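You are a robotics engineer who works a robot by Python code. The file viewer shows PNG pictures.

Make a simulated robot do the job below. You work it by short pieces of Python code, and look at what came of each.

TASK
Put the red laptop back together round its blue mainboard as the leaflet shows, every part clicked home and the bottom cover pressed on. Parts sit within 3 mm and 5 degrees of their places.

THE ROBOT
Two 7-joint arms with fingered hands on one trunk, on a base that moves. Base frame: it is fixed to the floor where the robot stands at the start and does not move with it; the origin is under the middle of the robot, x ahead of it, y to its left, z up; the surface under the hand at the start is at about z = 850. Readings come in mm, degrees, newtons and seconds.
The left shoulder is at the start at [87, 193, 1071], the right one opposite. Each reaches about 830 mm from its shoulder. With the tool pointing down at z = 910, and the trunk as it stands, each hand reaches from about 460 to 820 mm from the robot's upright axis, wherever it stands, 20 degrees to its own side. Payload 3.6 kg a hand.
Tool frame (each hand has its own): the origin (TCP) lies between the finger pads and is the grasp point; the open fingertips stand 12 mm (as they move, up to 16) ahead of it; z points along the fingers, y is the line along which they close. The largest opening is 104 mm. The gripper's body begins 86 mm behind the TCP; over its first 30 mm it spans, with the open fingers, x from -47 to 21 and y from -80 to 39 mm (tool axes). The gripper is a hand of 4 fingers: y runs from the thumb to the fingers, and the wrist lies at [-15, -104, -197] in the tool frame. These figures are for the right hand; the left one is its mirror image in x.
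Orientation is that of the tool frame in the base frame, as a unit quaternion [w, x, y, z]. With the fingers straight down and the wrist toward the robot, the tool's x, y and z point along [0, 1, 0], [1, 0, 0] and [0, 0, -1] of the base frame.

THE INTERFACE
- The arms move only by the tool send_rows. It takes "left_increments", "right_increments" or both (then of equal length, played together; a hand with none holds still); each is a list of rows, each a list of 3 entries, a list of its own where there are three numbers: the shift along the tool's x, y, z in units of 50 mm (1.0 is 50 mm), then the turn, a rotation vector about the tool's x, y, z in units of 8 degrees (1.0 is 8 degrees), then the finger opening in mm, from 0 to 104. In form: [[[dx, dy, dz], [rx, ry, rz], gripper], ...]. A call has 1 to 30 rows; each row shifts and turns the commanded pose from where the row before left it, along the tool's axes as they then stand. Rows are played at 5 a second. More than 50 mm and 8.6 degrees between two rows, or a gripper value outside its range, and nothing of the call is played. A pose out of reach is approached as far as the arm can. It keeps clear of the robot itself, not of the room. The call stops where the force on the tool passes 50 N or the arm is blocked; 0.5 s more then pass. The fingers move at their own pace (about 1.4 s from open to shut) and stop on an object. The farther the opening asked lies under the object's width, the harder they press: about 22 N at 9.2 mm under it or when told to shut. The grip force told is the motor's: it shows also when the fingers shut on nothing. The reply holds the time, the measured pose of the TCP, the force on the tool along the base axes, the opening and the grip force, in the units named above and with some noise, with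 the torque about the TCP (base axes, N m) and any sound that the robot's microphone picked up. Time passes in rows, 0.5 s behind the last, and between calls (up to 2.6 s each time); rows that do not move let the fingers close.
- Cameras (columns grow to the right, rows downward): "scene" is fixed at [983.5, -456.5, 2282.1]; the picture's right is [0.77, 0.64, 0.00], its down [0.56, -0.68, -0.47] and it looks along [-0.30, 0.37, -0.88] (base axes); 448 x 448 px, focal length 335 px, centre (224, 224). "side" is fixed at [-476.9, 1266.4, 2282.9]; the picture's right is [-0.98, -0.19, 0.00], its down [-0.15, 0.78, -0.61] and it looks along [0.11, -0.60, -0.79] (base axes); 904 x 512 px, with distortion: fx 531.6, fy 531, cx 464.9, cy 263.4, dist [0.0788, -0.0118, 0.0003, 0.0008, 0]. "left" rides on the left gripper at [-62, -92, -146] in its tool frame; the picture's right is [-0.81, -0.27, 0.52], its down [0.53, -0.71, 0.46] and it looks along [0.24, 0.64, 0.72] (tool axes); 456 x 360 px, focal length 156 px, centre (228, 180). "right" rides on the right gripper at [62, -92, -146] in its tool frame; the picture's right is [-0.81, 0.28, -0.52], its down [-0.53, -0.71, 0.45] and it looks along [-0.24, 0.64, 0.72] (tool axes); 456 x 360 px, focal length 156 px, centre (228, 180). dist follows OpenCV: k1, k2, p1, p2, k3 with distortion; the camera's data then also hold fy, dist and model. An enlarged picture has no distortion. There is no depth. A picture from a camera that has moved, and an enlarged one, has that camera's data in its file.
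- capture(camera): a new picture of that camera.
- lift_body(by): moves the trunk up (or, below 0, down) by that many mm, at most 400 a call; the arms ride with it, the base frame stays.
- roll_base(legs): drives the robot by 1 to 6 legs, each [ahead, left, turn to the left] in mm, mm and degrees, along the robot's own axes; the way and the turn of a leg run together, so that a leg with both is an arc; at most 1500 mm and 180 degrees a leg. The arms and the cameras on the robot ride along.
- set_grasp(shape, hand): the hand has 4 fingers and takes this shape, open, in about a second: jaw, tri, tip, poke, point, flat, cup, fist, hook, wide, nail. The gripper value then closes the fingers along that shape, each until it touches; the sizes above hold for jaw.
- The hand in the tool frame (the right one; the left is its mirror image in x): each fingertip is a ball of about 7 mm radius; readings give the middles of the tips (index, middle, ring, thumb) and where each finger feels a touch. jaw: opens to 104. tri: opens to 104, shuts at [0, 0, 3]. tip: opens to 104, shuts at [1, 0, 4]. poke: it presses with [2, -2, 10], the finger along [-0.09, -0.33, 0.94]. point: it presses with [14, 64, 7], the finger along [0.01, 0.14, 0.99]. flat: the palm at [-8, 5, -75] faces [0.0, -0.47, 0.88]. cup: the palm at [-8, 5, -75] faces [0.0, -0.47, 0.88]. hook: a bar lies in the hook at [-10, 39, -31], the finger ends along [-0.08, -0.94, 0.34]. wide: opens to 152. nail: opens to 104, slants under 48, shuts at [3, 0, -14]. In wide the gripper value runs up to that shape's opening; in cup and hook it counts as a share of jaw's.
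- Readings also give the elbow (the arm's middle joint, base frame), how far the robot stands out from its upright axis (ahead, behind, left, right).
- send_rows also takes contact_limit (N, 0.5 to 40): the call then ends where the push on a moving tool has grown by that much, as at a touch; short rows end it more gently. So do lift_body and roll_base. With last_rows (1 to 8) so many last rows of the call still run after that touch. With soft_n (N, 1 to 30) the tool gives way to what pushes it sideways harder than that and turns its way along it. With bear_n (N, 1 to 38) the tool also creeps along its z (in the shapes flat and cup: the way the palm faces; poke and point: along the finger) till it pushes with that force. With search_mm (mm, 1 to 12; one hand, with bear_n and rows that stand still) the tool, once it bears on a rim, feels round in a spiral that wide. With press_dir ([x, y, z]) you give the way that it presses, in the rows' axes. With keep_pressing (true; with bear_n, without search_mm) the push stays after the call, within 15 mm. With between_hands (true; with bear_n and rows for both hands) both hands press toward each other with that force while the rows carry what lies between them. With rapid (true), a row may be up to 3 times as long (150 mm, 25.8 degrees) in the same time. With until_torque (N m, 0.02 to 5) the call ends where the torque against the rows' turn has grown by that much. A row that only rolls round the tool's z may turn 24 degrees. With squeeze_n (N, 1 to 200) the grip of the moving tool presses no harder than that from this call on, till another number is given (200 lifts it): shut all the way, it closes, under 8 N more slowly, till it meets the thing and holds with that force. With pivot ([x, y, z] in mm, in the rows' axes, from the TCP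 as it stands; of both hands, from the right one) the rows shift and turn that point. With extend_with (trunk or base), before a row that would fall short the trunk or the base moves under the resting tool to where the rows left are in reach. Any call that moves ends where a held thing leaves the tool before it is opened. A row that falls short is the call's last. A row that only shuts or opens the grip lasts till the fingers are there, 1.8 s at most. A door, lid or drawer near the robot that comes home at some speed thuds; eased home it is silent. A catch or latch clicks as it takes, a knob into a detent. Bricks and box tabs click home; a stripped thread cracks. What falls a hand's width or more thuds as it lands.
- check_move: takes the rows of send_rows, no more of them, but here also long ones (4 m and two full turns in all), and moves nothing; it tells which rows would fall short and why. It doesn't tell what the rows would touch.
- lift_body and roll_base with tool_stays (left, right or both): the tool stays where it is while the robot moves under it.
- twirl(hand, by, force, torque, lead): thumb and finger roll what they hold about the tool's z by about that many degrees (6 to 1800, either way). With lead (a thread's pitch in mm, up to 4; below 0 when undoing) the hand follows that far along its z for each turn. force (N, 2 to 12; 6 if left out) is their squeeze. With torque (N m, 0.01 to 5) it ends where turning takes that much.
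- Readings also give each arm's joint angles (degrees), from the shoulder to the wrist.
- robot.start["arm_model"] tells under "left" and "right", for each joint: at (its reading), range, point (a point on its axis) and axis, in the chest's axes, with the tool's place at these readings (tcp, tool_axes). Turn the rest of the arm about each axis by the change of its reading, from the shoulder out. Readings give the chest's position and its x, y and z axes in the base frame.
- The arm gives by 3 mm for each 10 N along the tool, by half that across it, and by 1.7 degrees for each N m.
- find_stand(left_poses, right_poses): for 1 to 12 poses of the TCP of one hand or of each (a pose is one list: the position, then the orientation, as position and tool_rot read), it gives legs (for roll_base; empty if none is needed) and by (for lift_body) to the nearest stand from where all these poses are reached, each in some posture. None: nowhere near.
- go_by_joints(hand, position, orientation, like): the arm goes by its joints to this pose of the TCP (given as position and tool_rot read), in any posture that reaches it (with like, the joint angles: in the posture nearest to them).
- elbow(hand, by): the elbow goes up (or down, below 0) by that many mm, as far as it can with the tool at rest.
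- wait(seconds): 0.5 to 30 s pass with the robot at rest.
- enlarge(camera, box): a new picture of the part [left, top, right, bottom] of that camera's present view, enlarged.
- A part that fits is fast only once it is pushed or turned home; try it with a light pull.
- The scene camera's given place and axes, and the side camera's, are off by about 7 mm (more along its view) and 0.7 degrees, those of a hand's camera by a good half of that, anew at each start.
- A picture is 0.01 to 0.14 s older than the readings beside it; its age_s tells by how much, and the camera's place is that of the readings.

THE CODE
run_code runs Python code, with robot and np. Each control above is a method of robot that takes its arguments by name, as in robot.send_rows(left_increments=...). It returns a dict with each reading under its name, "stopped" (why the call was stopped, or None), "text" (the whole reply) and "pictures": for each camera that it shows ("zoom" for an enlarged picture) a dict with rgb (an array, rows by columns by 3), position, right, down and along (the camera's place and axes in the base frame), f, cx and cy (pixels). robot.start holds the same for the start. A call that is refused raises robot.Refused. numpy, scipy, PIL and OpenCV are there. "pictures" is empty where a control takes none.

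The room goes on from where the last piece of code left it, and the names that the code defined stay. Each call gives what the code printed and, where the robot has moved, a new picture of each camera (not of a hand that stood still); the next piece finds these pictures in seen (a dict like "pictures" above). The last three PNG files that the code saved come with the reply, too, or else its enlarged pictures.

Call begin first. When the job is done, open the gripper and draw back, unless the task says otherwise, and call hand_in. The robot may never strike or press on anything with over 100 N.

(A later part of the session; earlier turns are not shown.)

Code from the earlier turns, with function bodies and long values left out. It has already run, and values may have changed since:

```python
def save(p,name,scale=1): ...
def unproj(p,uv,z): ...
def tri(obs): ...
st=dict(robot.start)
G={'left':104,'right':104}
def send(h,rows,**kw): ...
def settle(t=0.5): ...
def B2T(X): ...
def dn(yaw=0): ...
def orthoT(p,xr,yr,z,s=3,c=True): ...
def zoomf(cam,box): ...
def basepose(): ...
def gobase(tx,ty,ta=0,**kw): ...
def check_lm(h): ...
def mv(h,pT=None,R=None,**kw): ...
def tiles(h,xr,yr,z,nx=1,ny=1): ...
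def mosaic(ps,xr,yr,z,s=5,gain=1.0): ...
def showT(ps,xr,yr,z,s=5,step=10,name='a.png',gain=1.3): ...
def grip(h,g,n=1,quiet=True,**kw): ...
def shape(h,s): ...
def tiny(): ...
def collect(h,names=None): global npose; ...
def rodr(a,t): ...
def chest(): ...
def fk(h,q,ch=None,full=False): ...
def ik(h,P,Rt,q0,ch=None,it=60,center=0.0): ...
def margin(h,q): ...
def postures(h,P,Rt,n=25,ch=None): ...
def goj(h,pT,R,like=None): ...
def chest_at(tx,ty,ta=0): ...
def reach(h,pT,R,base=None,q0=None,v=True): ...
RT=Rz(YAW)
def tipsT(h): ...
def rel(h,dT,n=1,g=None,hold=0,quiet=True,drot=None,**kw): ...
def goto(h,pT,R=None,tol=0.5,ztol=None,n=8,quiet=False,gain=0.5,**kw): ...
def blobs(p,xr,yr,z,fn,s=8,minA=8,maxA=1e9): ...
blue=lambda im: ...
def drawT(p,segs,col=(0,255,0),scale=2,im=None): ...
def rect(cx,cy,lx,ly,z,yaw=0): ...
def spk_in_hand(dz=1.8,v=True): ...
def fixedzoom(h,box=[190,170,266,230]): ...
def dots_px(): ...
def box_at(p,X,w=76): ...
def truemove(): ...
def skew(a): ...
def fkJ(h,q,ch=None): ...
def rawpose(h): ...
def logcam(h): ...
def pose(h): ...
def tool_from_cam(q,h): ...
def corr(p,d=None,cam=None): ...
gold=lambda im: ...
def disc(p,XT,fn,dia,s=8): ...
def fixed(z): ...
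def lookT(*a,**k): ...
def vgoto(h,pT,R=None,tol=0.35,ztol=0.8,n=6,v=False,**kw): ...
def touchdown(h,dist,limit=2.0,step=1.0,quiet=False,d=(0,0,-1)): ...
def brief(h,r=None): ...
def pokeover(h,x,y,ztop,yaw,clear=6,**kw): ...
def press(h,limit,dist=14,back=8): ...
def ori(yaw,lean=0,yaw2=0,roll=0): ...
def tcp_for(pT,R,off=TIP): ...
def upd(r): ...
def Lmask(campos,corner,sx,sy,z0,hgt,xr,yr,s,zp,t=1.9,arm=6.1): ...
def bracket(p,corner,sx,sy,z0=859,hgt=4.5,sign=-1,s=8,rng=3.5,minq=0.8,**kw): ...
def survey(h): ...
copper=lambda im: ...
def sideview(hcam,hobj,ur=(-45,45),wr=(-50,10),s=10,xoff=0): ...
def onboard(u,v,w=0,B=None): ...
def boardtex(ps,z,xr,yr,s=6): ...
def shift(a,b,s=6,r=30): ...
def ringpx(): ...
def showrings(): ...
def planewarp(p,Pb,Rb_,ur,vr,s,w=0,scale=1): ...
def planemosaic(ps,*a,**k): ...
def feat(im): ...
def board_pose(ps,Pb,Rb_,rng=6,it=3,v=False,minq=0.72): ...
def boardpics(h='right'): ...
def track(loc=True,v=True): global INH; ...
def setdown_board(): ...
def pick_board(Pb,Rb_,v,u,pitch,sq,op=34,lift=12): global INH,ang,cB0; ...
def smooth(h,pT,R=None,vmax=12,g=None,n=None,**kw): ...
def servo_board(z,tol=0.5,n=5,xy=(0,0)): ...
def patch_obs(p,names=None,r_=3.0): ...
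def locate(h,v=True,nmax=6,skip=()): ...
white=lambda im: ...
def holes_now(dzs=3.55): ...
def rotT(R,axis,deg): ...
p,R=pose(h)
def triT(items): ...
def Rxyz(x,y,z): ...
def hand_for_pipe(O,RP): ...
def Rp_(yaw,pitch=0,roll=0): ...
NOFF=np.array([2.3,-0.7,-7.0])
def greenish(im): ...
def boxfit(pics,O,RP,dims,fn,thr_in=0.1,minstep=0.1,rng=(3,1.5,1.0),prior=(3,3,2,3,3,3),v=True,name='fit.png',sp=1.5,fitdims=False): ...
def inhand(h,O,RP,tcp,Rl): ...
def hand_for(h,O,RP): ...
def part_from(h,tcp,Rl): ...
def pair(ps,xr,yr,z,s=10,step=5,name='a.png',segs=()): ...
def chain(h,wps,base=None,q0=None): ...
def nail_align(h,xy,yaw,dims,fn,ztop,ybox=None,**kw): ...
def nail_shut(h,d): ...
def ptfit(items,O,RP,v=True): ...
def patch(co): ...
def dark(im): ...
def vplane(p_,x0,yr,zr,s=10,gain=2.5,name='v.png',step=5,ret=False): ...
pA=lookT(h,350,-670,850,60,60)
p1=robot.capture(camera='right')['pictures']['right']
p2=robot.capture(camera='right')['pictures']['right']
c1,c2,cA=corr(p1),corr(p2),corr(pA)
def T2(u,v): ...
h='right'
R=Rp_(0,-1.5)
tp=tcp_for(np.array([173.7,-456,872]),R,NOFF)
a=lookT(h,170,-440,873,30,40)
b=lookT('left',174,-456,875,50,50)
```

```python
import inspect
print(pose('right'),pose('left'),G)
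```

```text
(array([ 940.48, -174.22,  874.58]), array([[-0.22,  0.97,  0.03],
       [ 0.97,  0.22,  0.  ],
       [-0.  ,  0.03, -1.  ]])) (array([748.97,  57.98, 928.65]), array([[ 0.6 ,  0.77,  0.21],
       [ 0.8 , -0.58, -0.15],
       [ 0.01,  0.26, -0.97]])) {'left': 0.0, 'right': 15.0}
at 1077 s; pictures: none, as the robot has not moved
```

```python
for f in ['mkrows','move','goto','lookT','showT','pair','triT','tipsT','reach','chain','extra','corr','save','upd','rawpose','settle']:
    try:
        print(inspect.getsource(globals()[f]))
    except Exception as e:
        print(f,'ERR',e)
p=robot.capture(camera='scene')['pictures']['scene']; save(p,'a',2)
p=robot.capture(camera='right')['pictures']['right']; save(p,'b',2)
p=robot.capture(camera='side')['pictures']['side']; save(p,'c',1)
```

```text
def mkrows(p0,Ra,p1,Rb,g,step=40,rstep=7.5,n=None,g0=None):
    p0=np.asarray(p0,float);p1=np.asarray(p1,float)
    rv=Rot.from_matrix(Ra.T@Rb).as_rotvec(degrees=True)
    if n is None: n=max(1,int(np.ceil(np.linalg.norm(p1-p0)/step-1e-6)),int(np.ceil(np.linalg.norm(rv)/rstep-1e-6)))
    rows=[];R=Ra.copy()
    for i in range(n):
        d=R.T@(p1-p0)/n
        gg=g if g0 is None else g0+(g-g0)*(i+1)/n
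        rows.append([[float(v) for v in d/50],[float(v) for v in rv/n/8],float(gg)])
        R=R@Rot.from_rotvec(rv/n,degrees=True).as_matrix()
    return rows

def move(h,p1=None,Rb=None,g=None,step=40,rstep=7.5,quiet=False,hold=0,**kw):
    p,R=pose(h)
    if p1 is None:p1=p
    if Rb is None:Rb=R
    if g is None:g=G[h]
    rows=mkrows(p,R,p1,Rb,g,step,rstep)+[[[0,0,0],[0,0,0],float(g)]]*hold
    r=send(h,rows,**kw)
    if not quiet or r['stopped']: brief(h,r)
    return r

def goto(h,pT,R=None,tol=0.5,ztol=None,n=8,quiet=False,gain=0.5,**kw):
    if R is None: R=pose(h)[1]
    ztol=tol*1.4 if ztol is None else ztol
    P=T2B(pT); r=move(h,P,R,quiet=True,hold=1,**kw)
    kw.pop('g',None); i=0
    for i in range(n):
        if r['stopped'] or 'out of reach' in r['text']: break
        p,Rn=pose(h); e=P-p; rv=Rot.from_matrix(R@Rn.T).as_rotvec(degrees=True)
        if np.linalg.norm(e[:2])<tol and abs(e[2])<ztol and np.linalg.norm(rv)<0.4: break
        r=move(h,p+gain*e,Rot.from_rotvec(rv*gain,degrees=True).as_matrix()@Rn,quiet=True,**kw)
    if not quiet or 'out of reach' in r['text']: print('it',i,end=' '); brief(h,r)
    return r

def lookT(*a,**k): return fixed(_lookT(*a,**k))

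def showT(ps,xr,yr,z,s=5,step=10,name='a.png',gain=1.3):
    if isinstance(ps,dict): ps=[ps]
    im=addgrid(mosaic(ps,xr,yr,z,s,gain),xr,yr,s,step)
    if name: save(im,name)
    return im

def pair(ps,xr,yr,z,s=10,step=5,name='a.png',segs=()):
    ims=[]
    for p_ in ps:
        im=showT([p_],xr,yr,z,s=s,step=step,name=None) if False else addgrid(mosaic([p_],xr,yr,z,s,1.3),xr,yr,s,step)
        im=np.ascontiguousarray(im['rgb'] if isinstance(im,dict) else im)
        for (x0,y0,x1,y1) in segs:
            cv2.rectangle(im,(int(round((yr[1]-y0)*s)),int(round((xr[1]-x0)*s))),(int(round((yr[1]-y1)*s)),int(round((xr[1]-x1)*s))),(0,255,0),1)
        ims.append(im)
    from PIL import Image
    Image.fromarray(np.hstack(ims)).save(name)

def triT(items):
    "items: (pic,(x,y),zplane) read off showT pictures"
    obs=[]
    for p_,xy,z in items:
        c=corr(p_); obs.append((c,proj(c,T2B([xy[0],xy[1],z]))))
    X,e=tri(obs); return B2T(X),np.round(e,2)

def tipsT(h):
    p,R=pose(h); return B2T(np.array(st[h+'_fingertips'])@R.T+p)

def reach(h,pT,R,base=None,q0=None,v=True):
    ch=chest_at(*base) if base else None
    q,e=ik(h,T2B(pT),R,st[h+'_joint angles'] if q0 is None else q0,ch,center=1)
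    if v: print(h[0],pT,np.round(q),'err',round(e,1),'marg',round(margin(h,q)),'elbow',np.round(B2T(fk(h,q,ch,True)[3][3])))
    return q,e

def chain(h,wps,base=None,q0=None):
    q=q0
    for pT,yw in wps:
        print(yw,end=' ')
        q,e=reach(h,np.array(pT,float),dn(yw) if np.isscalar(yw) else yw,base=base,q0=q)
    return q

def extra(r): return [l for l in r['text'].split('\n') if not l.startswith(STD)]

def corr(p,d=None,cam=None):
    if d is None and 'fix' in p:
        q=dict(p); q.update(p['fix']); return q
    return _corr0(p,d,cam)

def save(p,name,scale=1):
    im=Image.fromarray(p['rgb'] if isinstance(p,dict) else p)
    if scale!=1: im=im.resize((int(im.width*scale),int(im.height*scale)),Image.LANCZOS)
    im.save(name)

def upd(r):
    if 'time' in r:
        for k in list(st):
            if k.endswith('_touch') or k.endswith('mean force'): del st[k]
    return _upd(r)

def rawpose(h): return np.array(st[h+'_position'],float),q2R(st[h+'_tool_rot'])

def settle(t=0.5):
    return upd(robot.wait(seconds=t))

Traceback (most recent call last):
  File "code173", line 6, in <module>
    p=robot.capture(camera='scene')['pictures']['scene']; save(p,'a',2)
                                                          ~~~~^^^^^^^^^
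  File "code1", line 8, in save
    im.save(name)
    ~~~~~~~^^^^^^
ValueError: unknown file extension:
at 1077 s; pictures: none, as the robot has not moved
```

```python
p=robot.capture(camera='scene')['pictures']['scene']; save(p,'a.png',2)
p=robot.capture(camera='right')['pictures']['right']; save(p,'b.png',2)
p=robot.capture(camera='side')['pictures']['side']; save(p,'c.png',1)
```

```text
at 1077 s; pictures: a.png, b.png, c.png
```

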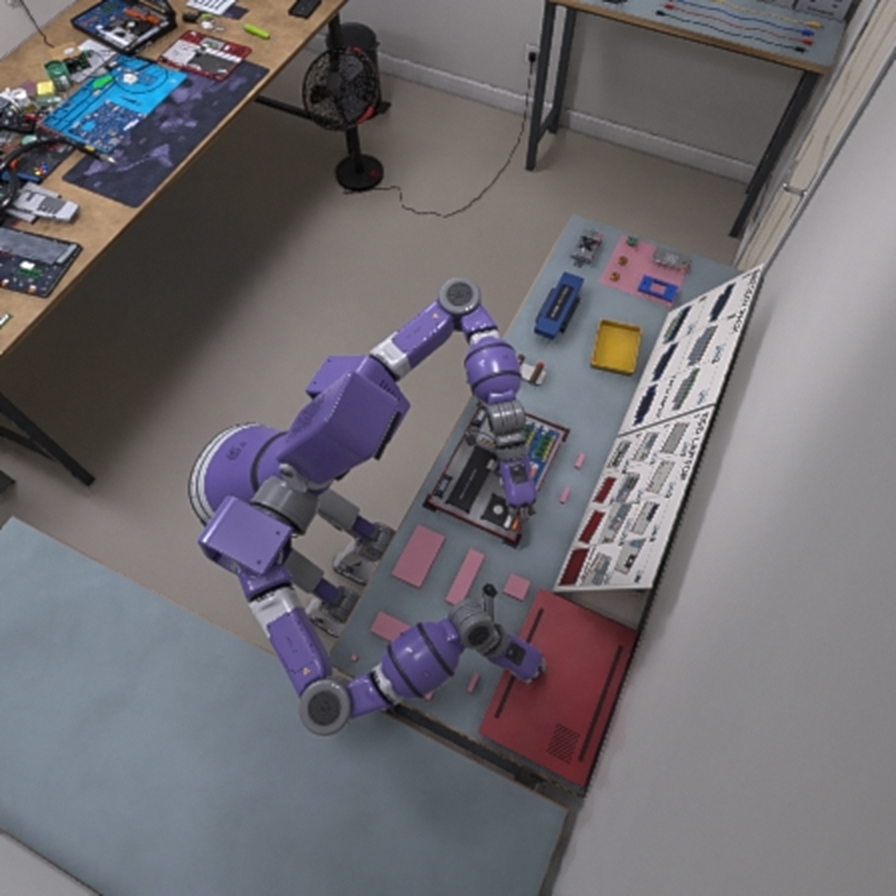

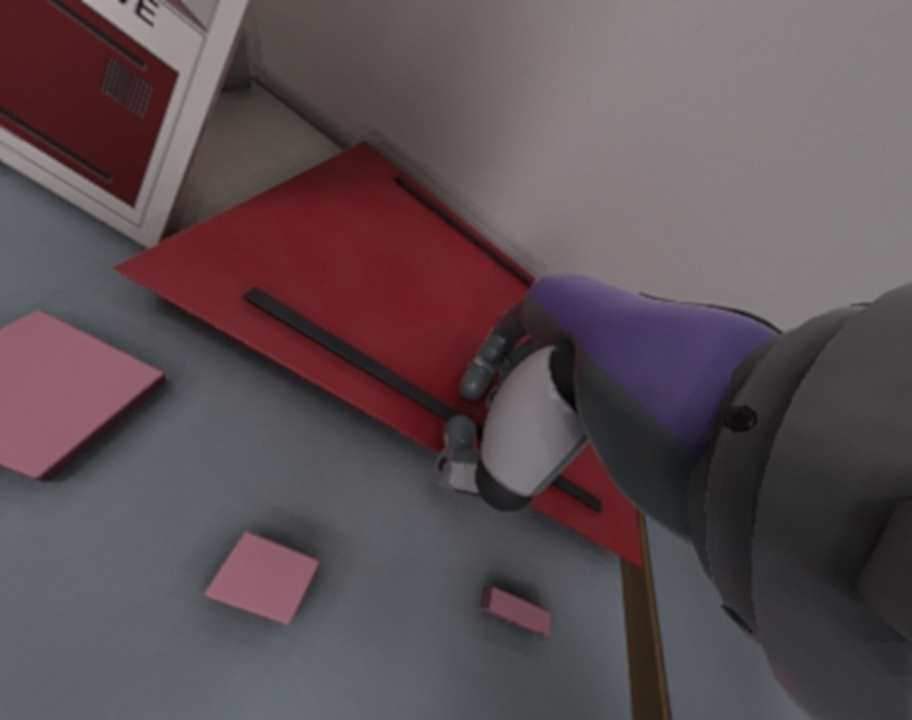

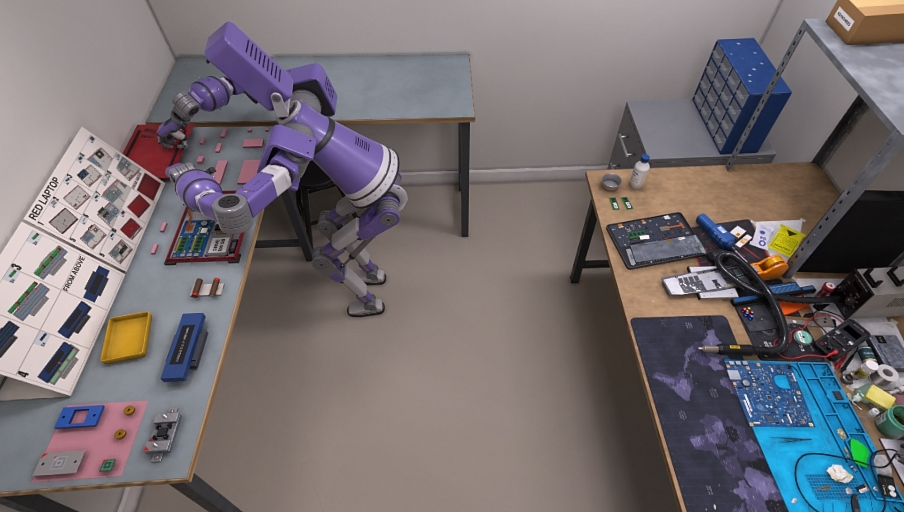

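```python
h='right'
r=settle(1.0); print(st['right_ft_force'], st.get('right_mean force'), [k for k in st if 'force' in k or 'torque' in k])
rel(h,(0,0,-4),n=3,squeeze_n=6)
r=touchdown(h,10,limit=2.0); brief(h,r); print(st.get('right_touch'))
pr=lookT('right',174,-459,872,25,25)
save(pr,'a.png',1)
pl=lookT('left',174,-459,872,40,40)
save(pl,'b.png',1)
```

```text
[-0.3, -0.1, -0.2] [-0.1, -0.05, -0.06] ['left_ft_force', 'left_finger_force', 'right_ft_force', 'right_finger_force', 'left_mean force', 'right_mean force']
R T [ 174.6 -457.1  866.6] ypr [ 0.  -1.6 -0.1] F [-0.  -0.5  0. ] op 14.8 gf 0.1 STOP stopped in row 6 (right hand): the force on the tool changed by as much as was asked; the commanded  ['right turn: [120.0, -120.0]']
R T [ 174.6 -457.1  866.6] ypr [ 0.  -1.6 -0.1] F [-0.  -0.5  0. ] op 14.8 gf 0.1 STOP stopped in row 6 (right hand): the force on the tool changed by as much as was asked; the commanded  ['right turn: [120.0, -120.0]']
None
at 1080 s; pictures: scene, right, side, a.png, b.png
```

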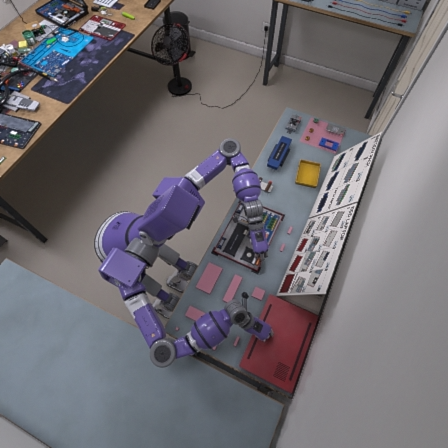

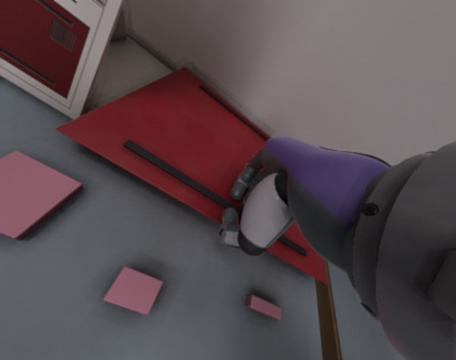

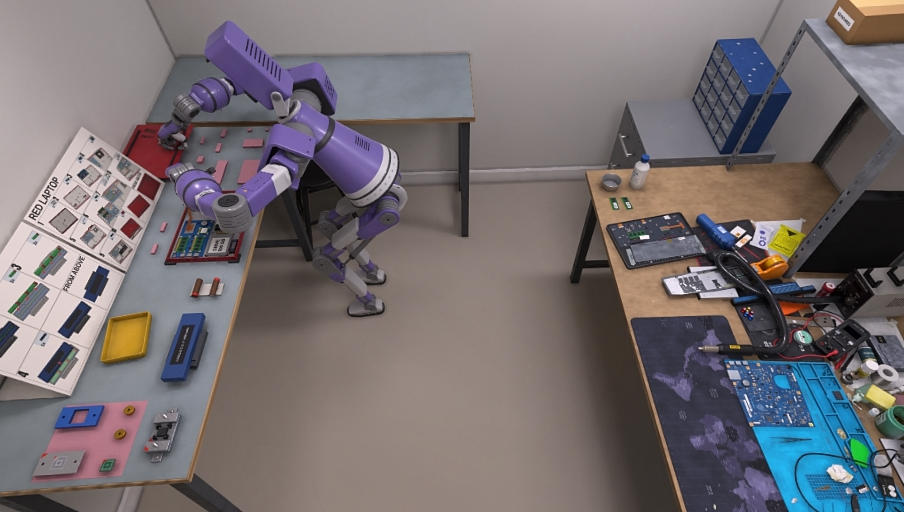

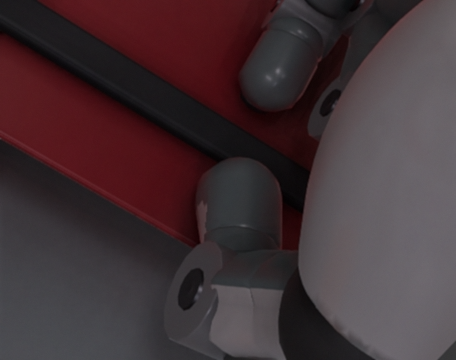

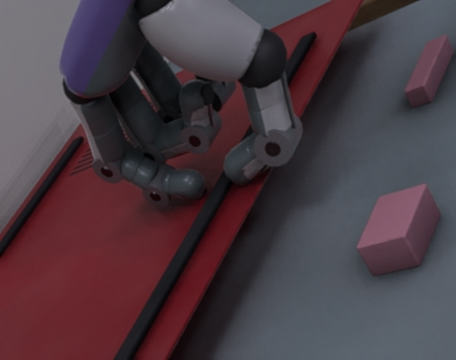

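```python
r=send(h,[[[0,0,0],[0,0,0],0]]*3,squeeze_n=7,bear_n=3); G[h]=0
brief(h,r); print(st.get(h+'_touch')); print(tipsT(h))
pr=lookT('right',174,-459,872,25,25)
save(pr,'a.png',1)
pl=lookT('left',174,-459,872,40,40)
save(pl,'b.png',1)
```

```text
R T [ 174.3 -457.3  866.4] ypr [-0.  -1.7 -0.1] F [-0.4 -0.8  3.1] op 5.0 gf 6.6  ['right turn: [120.0, -120.0]']
[[0.9, 3.1, -8.8], None, None, [-0.6, -7.2, -9.9]]
[[ 181.47 -453.7   880.22]
 [ 168.48 -465.73  920.58]
 [ 166.52 -482.22  929.45]
 [ 159.83 -456.19  881.29]]
at 1082 s; pictures: scene, right, side, a.png, b.png
```

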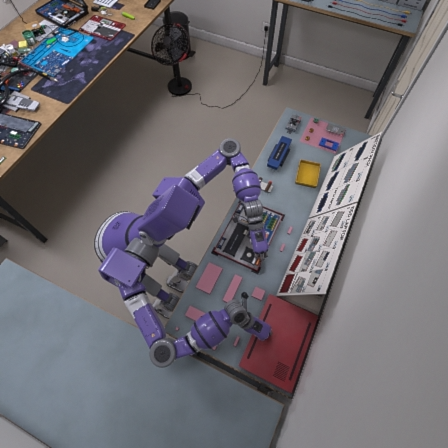

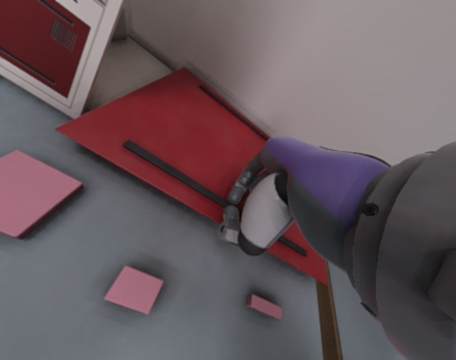

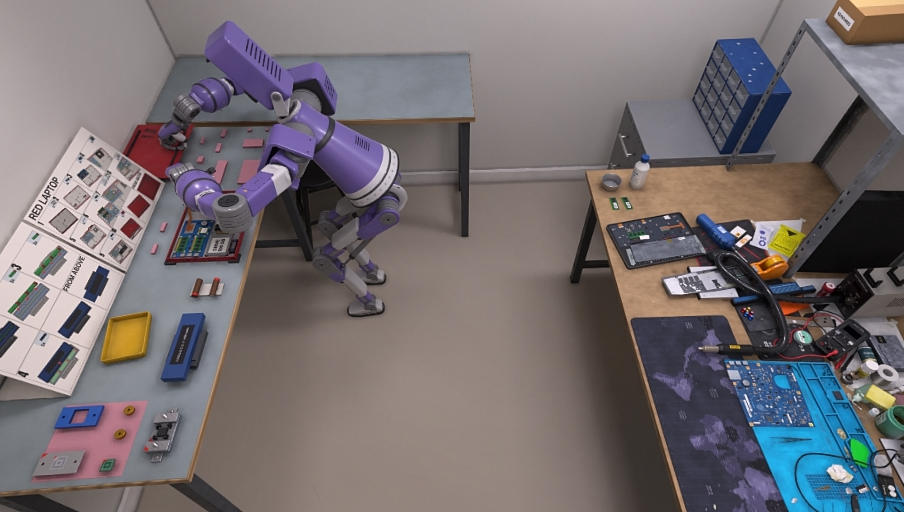

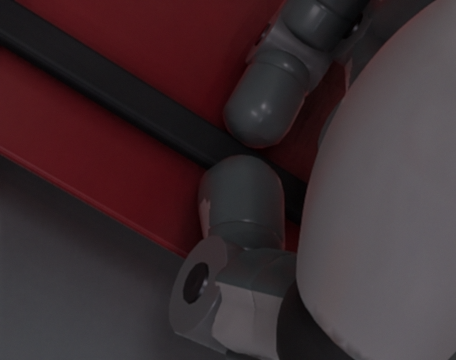

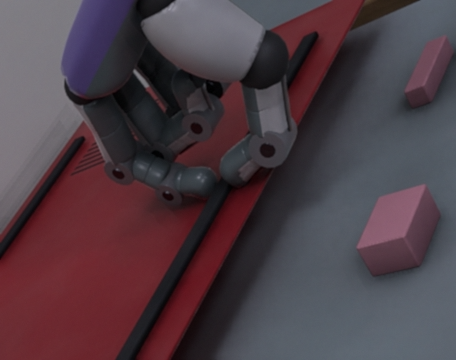

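```python
def mf(h,t=0.6):
    settle(t); return np.round(np.array(st[h+'_mean force'])@RT,2)
print(mf(h))
r=rel(h,(0,0,0.5),n=1); print(mf(h))
r=rel(h,(-12,0,0),n=8,contact_limit=6); brief(h,r); print(mf(h), st.get('right_touch'))
print(r['text'])
pl=lookT('left',174,-459,872,60,60)
save(pl,'b.png',1)
```

```text
[-0.33 -0.32  3.06]
[-0.03 -0.23  2.51]
R T [ 163.2 -457.5  866.4] ypr [-0.1 -1.7 -0.1] F [2.8 0.1 3.5] op 4.7 gf 6.8  ['right turn: [130.0, -130.0]']
[ 1.91 -0.24  4.46] [[2.2, 4.5, -7.9], None, None, [0.3, -7.0, -9.9]]
time: 1085.7
left_position: [749.4, 58.9, 928.3]
left_tool_rot: [0.117, 0.887, 0.443, 0.061]
left_ft_force: [-0.5, -0.4, 0.1]
left_moment: [-0.03, 0.01, -0.01]
left_opening: 0.0
left_finger_force: 0.0
left_shape: poke
left_fingertips: [[-1.5, 1.0, 3.1], [8.8, -3.0, -46.7], [26.1, -7.4, -54.7], [-5.9, -2.9, -41.1]]
left_joint angles: [-25.0, 109.1, 58.2, 125.4, 94.7, -30.6, 2.2]
left_elbow: [393.4, 318.5, 1124.7]
right_position: [929.0, -174.5, 866.8]
right_tool_rot: [0.01, 0.623, 0.782, 0.011]
right_ft_force: [2.7, 0.7, 3.5]
right_moment: [-0.03, 0.02, 0.03]
right_opening: 4.7
right_finger_force: 6.8
right_shape: nail
right_fingertips: [[3.6, 7.6, -13.6], [-8.8, -3.0, -58.7], [-25.5, -4.5, -64.8], [3.5, -12.7, -15.5]]
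right_touch: [[2.4, 2.2, -8.9], -, -, [1.9, -6.8, -9.2]]
right_joint angles: [109.5, 39.7, -73.3, 103.2, 46.8, -80.4, 61.4]
right_elbow: [720.9, -480.0, 1019.3]
right joints allow a turn about the tool's z of: [130.0, -130.0]
trunk travel left (down, up): [-304.0, 232.0]
robot x, y, heading: [305.8, -198.9, 13.3]
stands out: [662.0, 283.0, 551.0, 441.0]
chest position: [373.7, -182.9, 1084.7]
chest axes: [[0.8067, 0.19, -0.5596], [-0.2292, 0.9734, 0.0], [0.5447, 0.1283, 0.8288]]
at 1086 s; pictures: scene, right, side, b.png
```

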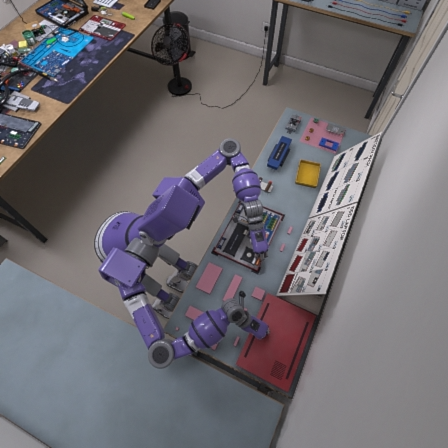

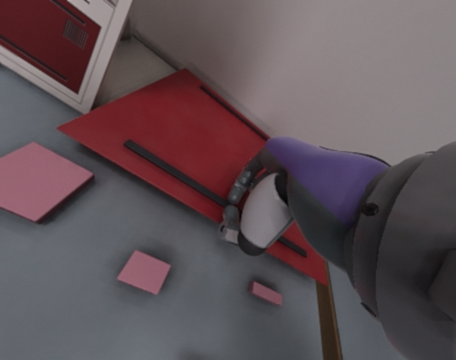

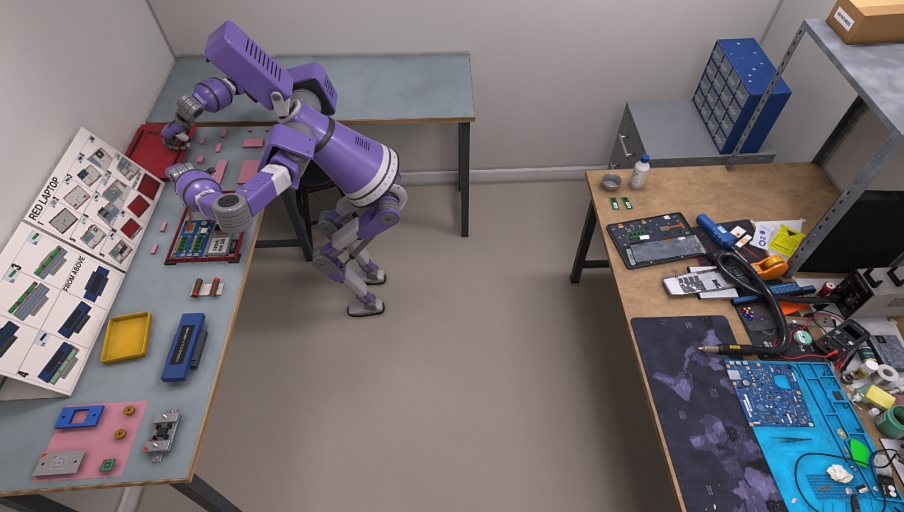

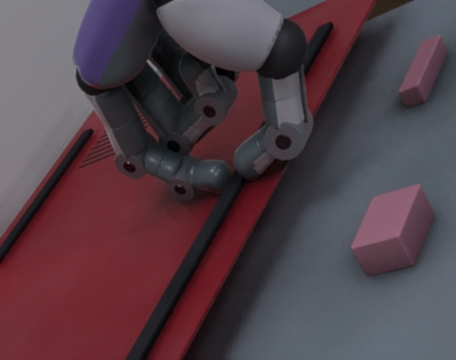

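```python
r=rel(h,(0,0,0.8),n=1); print(mf(h))
r=rel(h,(-10,-6,0),n=8,contact_limit=5); brief(h,r); print(mf(h), st.get('right_touch'))
r=rel(h,(-8,-6,0),n=8,contact_limit=4); brief(h,r); print(mf(h), st.get('right_touch'))
pl=lookT('left',174,-459,872,150,150)
save(pl,'b.png',2)
```

```text
[0.9  0.19 3.04]
R T [ 152.6 -464.8  866.7] ypr [ 0.  -1.7 -0.1] F [1.1 0.8 2.7] op 4.4 gf 6.8  ['right turn: [140.0, -140.0]']
[1.   0.48 2.36] [[1.3, 3.1, -9.0], None, None, [0.9, -7.3, -10.0]]
R T [ 146.2 -469.7  866. ] ypr [-0.1 -1.6 -0. ] F [4.3 1.5 1.9] op 4.7 gf 6.8  ['right turn: [150.0, -150.0]']
[4.57 2.16 2.18] [[1.2, 4.4, -9.3], None, None, [0.2, -5.7, -8.7]]
at 1092 s; pictures: scene, right, side, b.png
```

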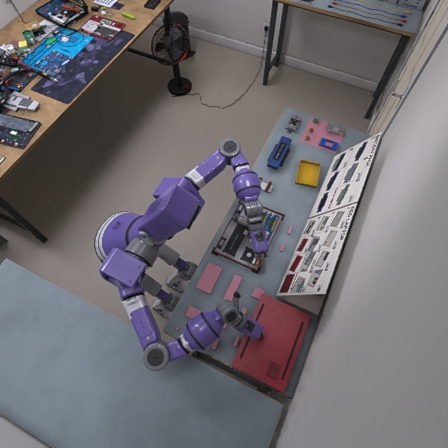

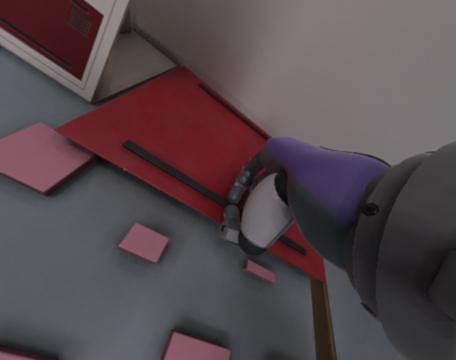

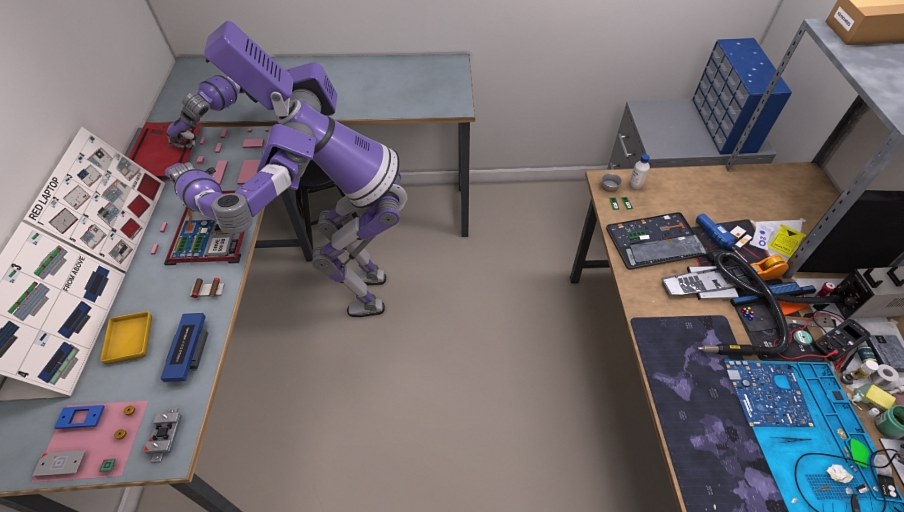

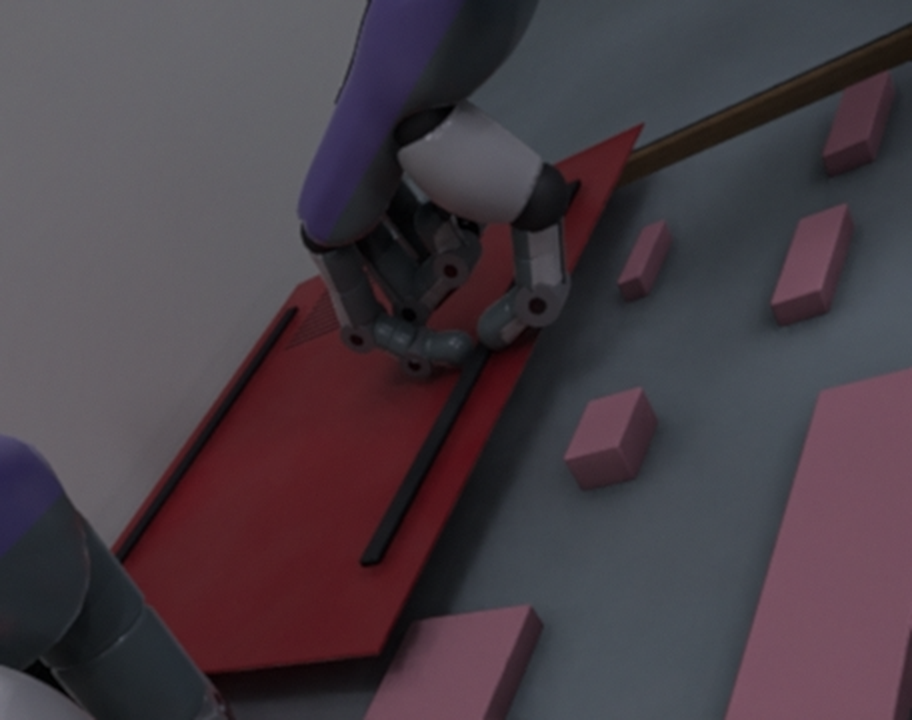

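```python
r=rel(h,(1.5,1,0),n=2); print(mf(h)); brief(h)
pa=lookT('left',300,-459,872,60,100)
for i in range(2):
    r=rel(h,(0,0,-0.8),n=1); print(mf(h)); brief(h)
pb=lookT('left',300,-459,872,60,100)
from PIL import Image
Image.fromarray(np.hstack([pa['rgb'],pb['rgb']])).resize(((pa['rgb'].shape[1]+pb['rgb'].shape[1])*3//2,pa['rgb'].shape[0]*3//2)).save('a.png')
```

```text
[ 2.24 -0.65  2.38]
R T [ 146.3 -469.2  866. ] ypr [-0.1 -1.6 -0.1] F [2.  0.1 1.9] op 5.0 gf 7.1  
[ 0.89 -1.1   2.58]
R T [ 145.8 -468.7  865.1] ypr [-0.1 -1.7  0. ] F [ 1.  -0.6  2.6] op 4.2 gf 7.0  
[ 0.53 -0.7   2.56]
R T [ 145.9 -468.6  865.1] ypr [-0.1 -1.7  0. ] F [ 1.3 -0.5  1.9] op 4.2 gf 6.6
at 1096 s; pictures: scene, side, a.png
```

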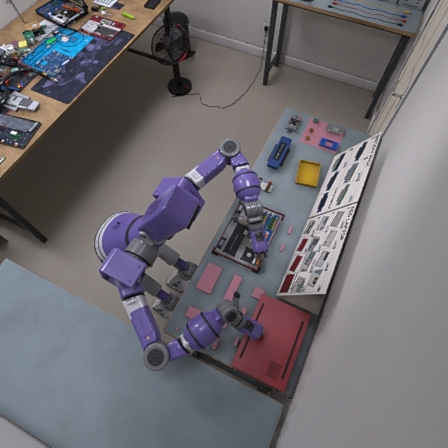

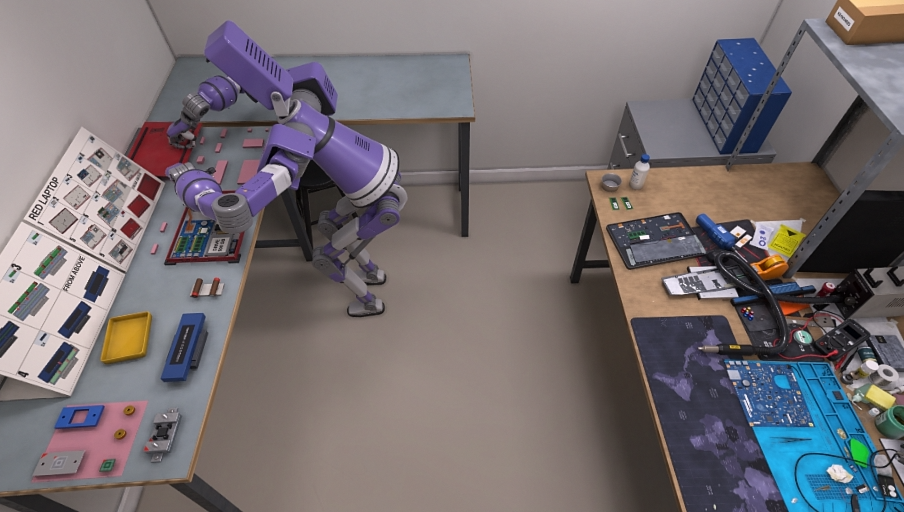

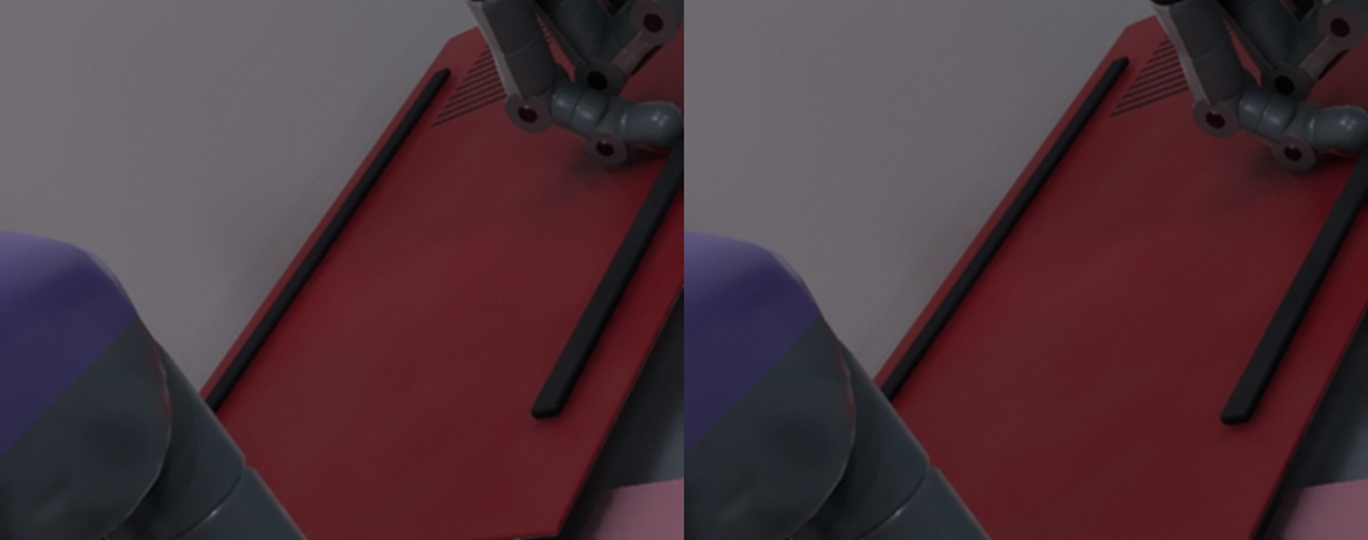

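```python
r=rel(h,(-12,-4,-0.8),n=8,contact_limit=4); brief(h,r); f=mf(h); print(f, st.get('right_touch'))
if not r['stopped'] and f[0]<3:
    r=rel(h,(-12,-6,0),n=8,contact_limit=4); brief(h,r); f=mf(h); print(f, st.get('right_touch'))
pl=lookT('left',174,-459,872,150,150)
save(pl,'b.png',2)
```

```text
R T [ 133.3 -473.3  863.7] ypr [-0.  -1.6 -0.1] F [1.  0.4 1.4] op 3.5 gf 6.8  ['right turn: [130.0, -190.0]']
[0.38 0.06 1.21] [[1.6, 2.0, -8.8], None, None, [0.9, -7.3, -9.6]]
R T [ 122.3 -479.1  863.5] ypr [ 0.  -1.6 -0. ] F [ 0.3  1.6 -0.5] op 3.3 gf 6.5  ['right turn: [130.0, -200.0]']
[0.16 0.24 0.5 ] [[0.2, 2.0, -8.1], None, None, [0.7, -7.3, -9.9]]
at 1101 s; pictures: scene, right, side, b.png
```

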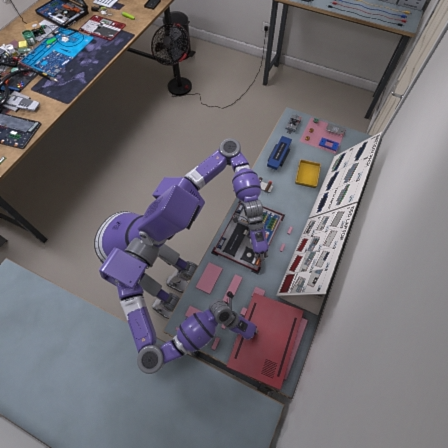

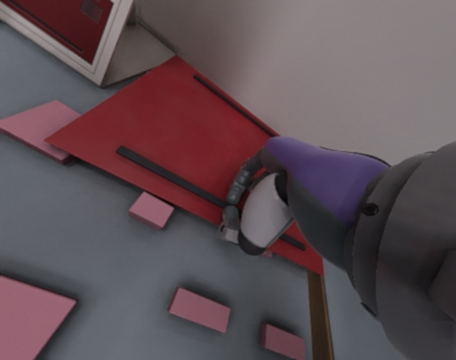

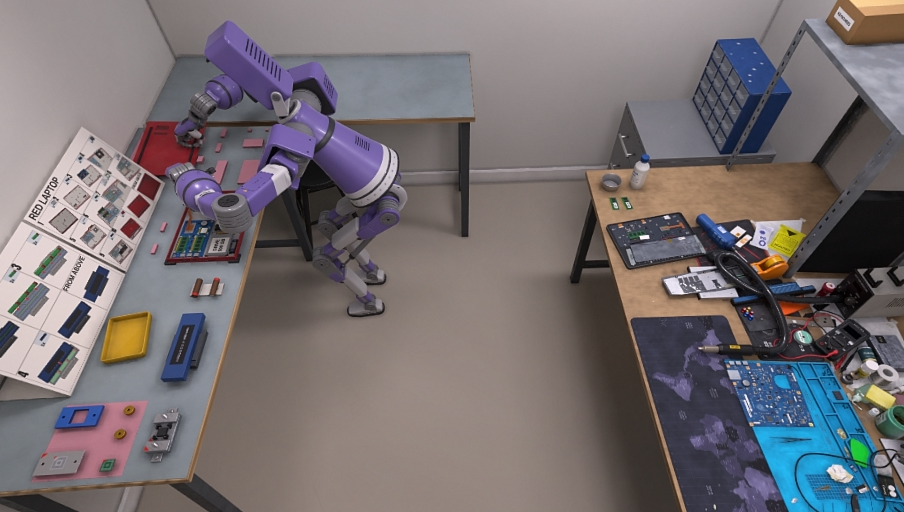

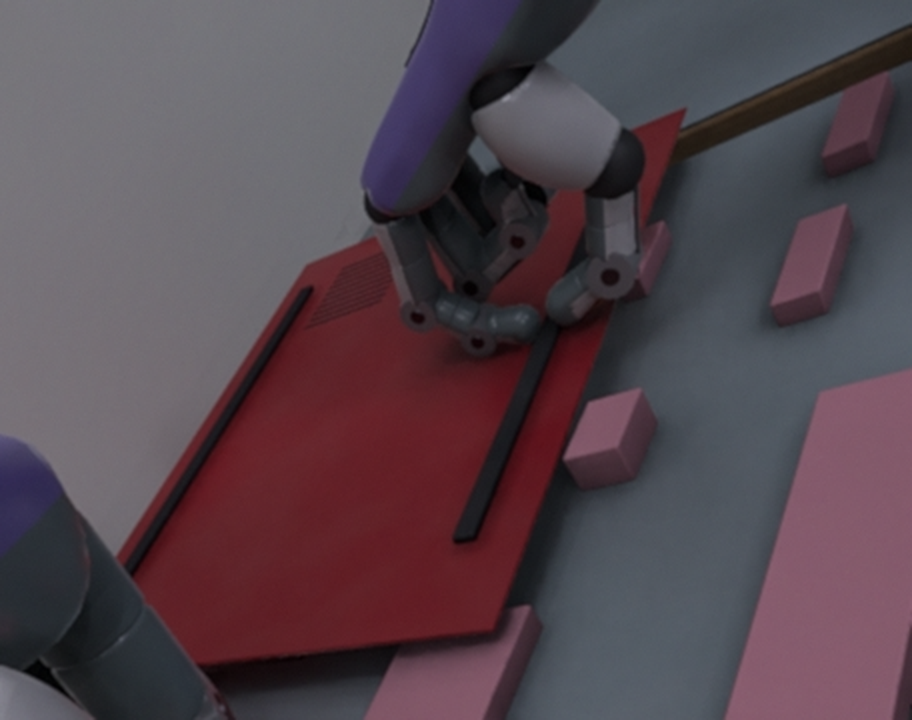

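```python
r=rel(h,(0,0,1.0),n=2); print(mf(h,1.0)); brief(h)
r=rel(h,(0,0,1.0),n=2); print(mf(h,1.0)); brief(h)
ps=lookT('scene',220,-480,872,200,220)
pr=lookT('right',200,-480,872,200,220)
pl=lookT('left',200,-480,872,200,220)
pair([ps,pr],(60,380),(-660,-280),872,s=2,step=20,name='a.png')
showT([pl],(60,380),(-660,-280),872,s=2,step=20,name='b.png');
```

```text
[0.25 0.13 0.26]
R T [ 121.  -479.   863.6] ypr [ 0.  -1.6 -0. ] F [-0.5 -0.3 -0.1] op 3.3 gf 7.1  
[-0.   -0.05  0.19]
R T [ 121.  -479.   863.6] ypr [ 0.  -1.6 -0. ] F [-0.6  0.   0.1] op 3.3 gf 6.9
at 1104 s; pictures: scene, side, a.png, b.png
```

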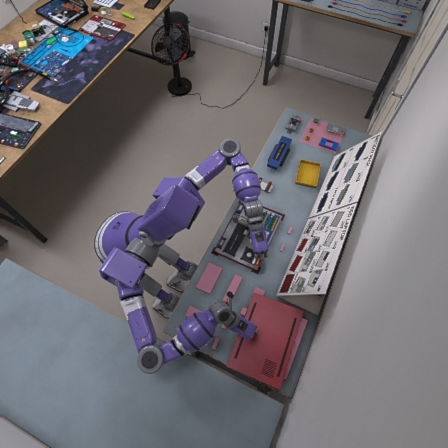

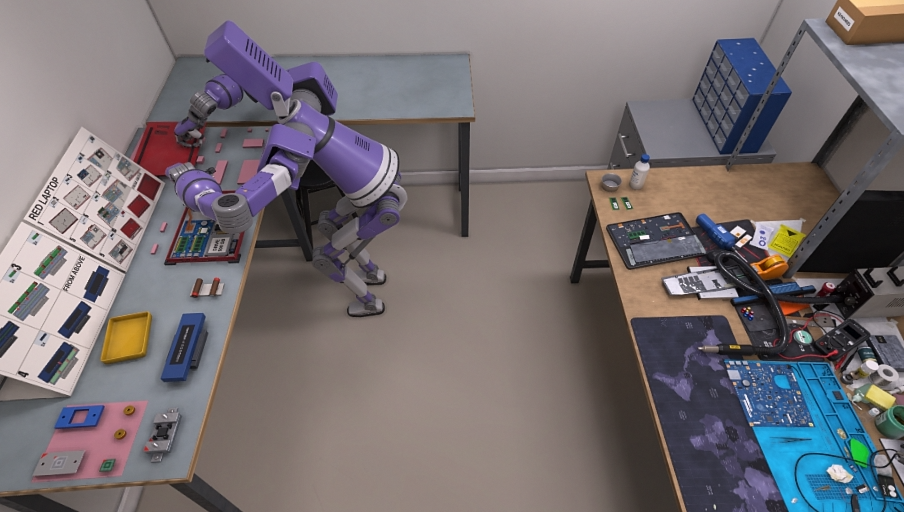

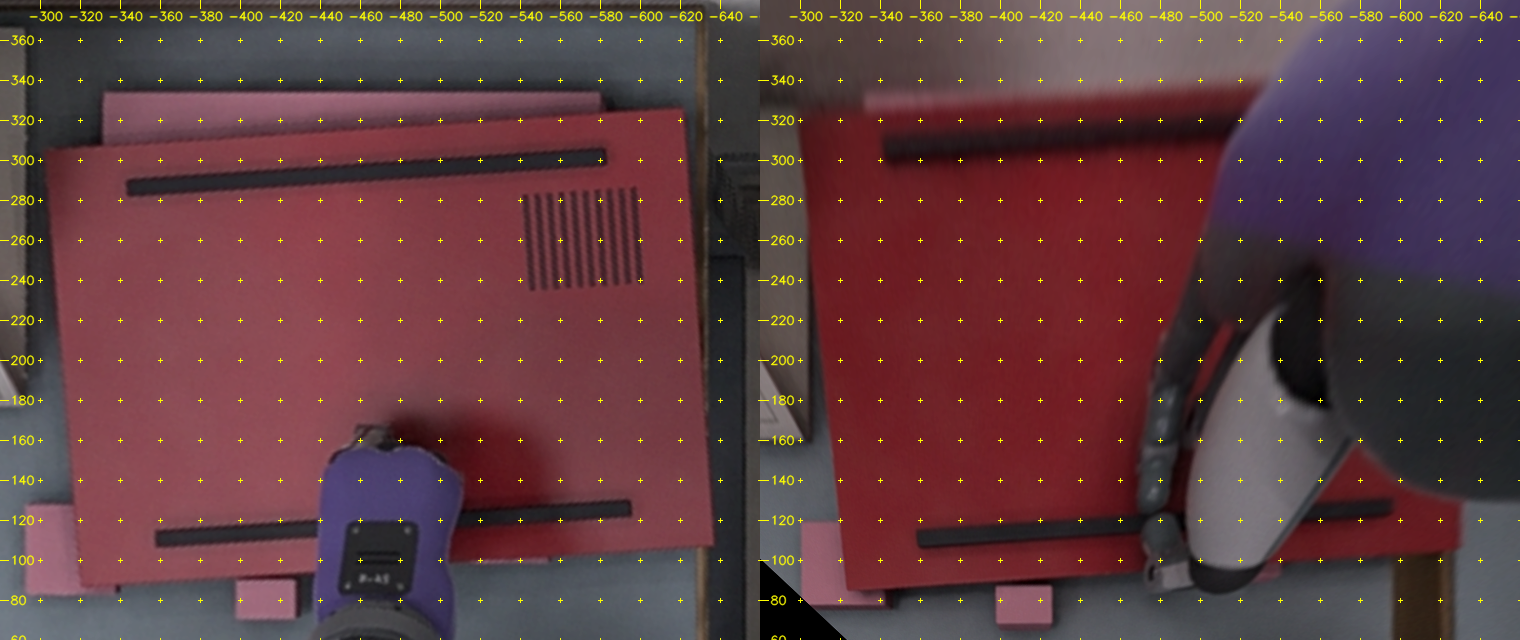

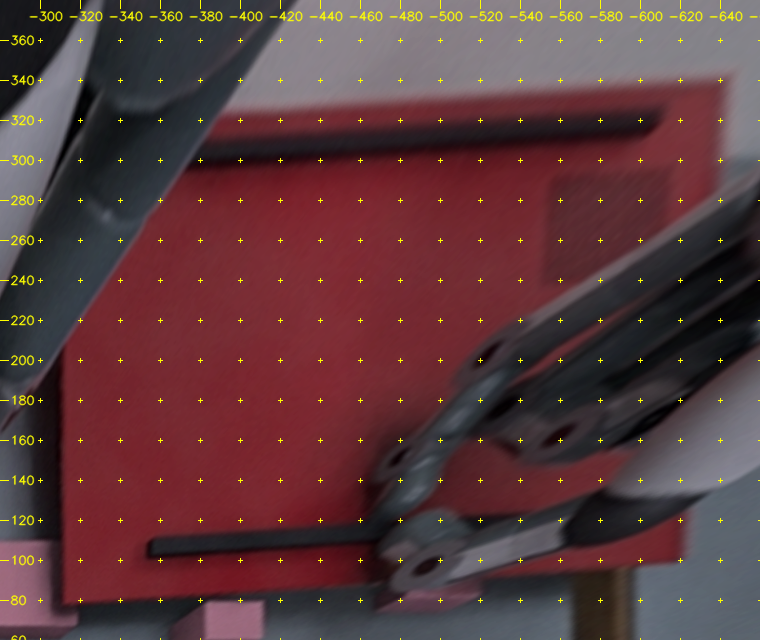

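```python
r=rel(h,(0,0,2.2),n=3,hold=1); print(mf(h,1.0)); brief(h)
r=grip(h,16,n=3); brief(h,r); print(mf(h,1.0))
r=rel(h,(0,0,8),n=4); brief(h,r)
r=rel(h,(-10,0,40),n=4); brief(h,r)
ps=lookT('scene',220,-480,872,200,220)
pr=lookT('right',200,-480,872,200,220)
pair([ps,pr],(60,380),(-660,-280),872,s=2,step=20,name='a.png')
for hh,pT in (('right',(179,-643,875)),('left',(158,-305,875))):
    for base in (None,(-449,-380,0),(-449,-420,0)):
        try: reach(hh,np.array(pT,float),dn(3.7),base=base)
        except Exception as e: print(e)
print(basepose())
```

```text
[-0.03 -0.42  0.26]
R T [ 121.2 -478.2  865.9] ypr [-0.  -1.6 -0.1] F [ 0.3 -0.8  0.1] op 2.9 gf 6.8  
R T [ 121.4 -478.2  866. ] ypr [-0.  -1.6 -0.1] F [0.4 0.4 0.4] op 16.5 gf 0.0  ['right turn: [130.0, -200.0]']
[-0.03 -0.22  0.04]
R T [ 122.5 -478.9  875.3] ypr [-0.  -1.6 -0. ] F [1.  0.1 0. ] op 16.5 gf 0.2  ['right turn: [130.0, -200.0]']
R T [ 112.9 -479.8  914.5] ypr [-0.  -1.6 -0. ] F [-0.1 -0.4 -0.6] op 16.5 gf 0.1  ['right turn: [140.0, -200.0]']
r [ 179. -643.  875.] [108.  60. -68.  93.  65. -66.  30.] err 0.0 marg 49 elbow [-184. -787. 1033.]
r [ 179. -643.  875.] [109.  56. -70.  95.  61. -68.  36.] err 0.0 marg 47 elbow [-168. -815. 1032.]
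r [ 179. -643.  875.] [111.  52. -72.  97.  59. -70.  42.] err 0.0 marg 45 elbow [-151. -840. 1032.]
l [ 158. -305.  875.] [-48. 147.  79.  98.  59. -74.  82.] err 88.6 marg 0 elbow [ -89.   -0. 1107.]
l [ 158. -305.  875.] [-44. 147.  75. 100.  61. -70.  81.] err 15.3 marg 0 elbow [ -89.  -41. 1121.]
l [ 158. -305.  875.] [-41. 143.  70. 103.  62. -65.  79.] err 0.0 marg 4 elbow [-104.  -61. 1133.]
(array([-449.16, -339.82]), 0.25)
at 1111 s; pictures: scene, right, side, a.png
```

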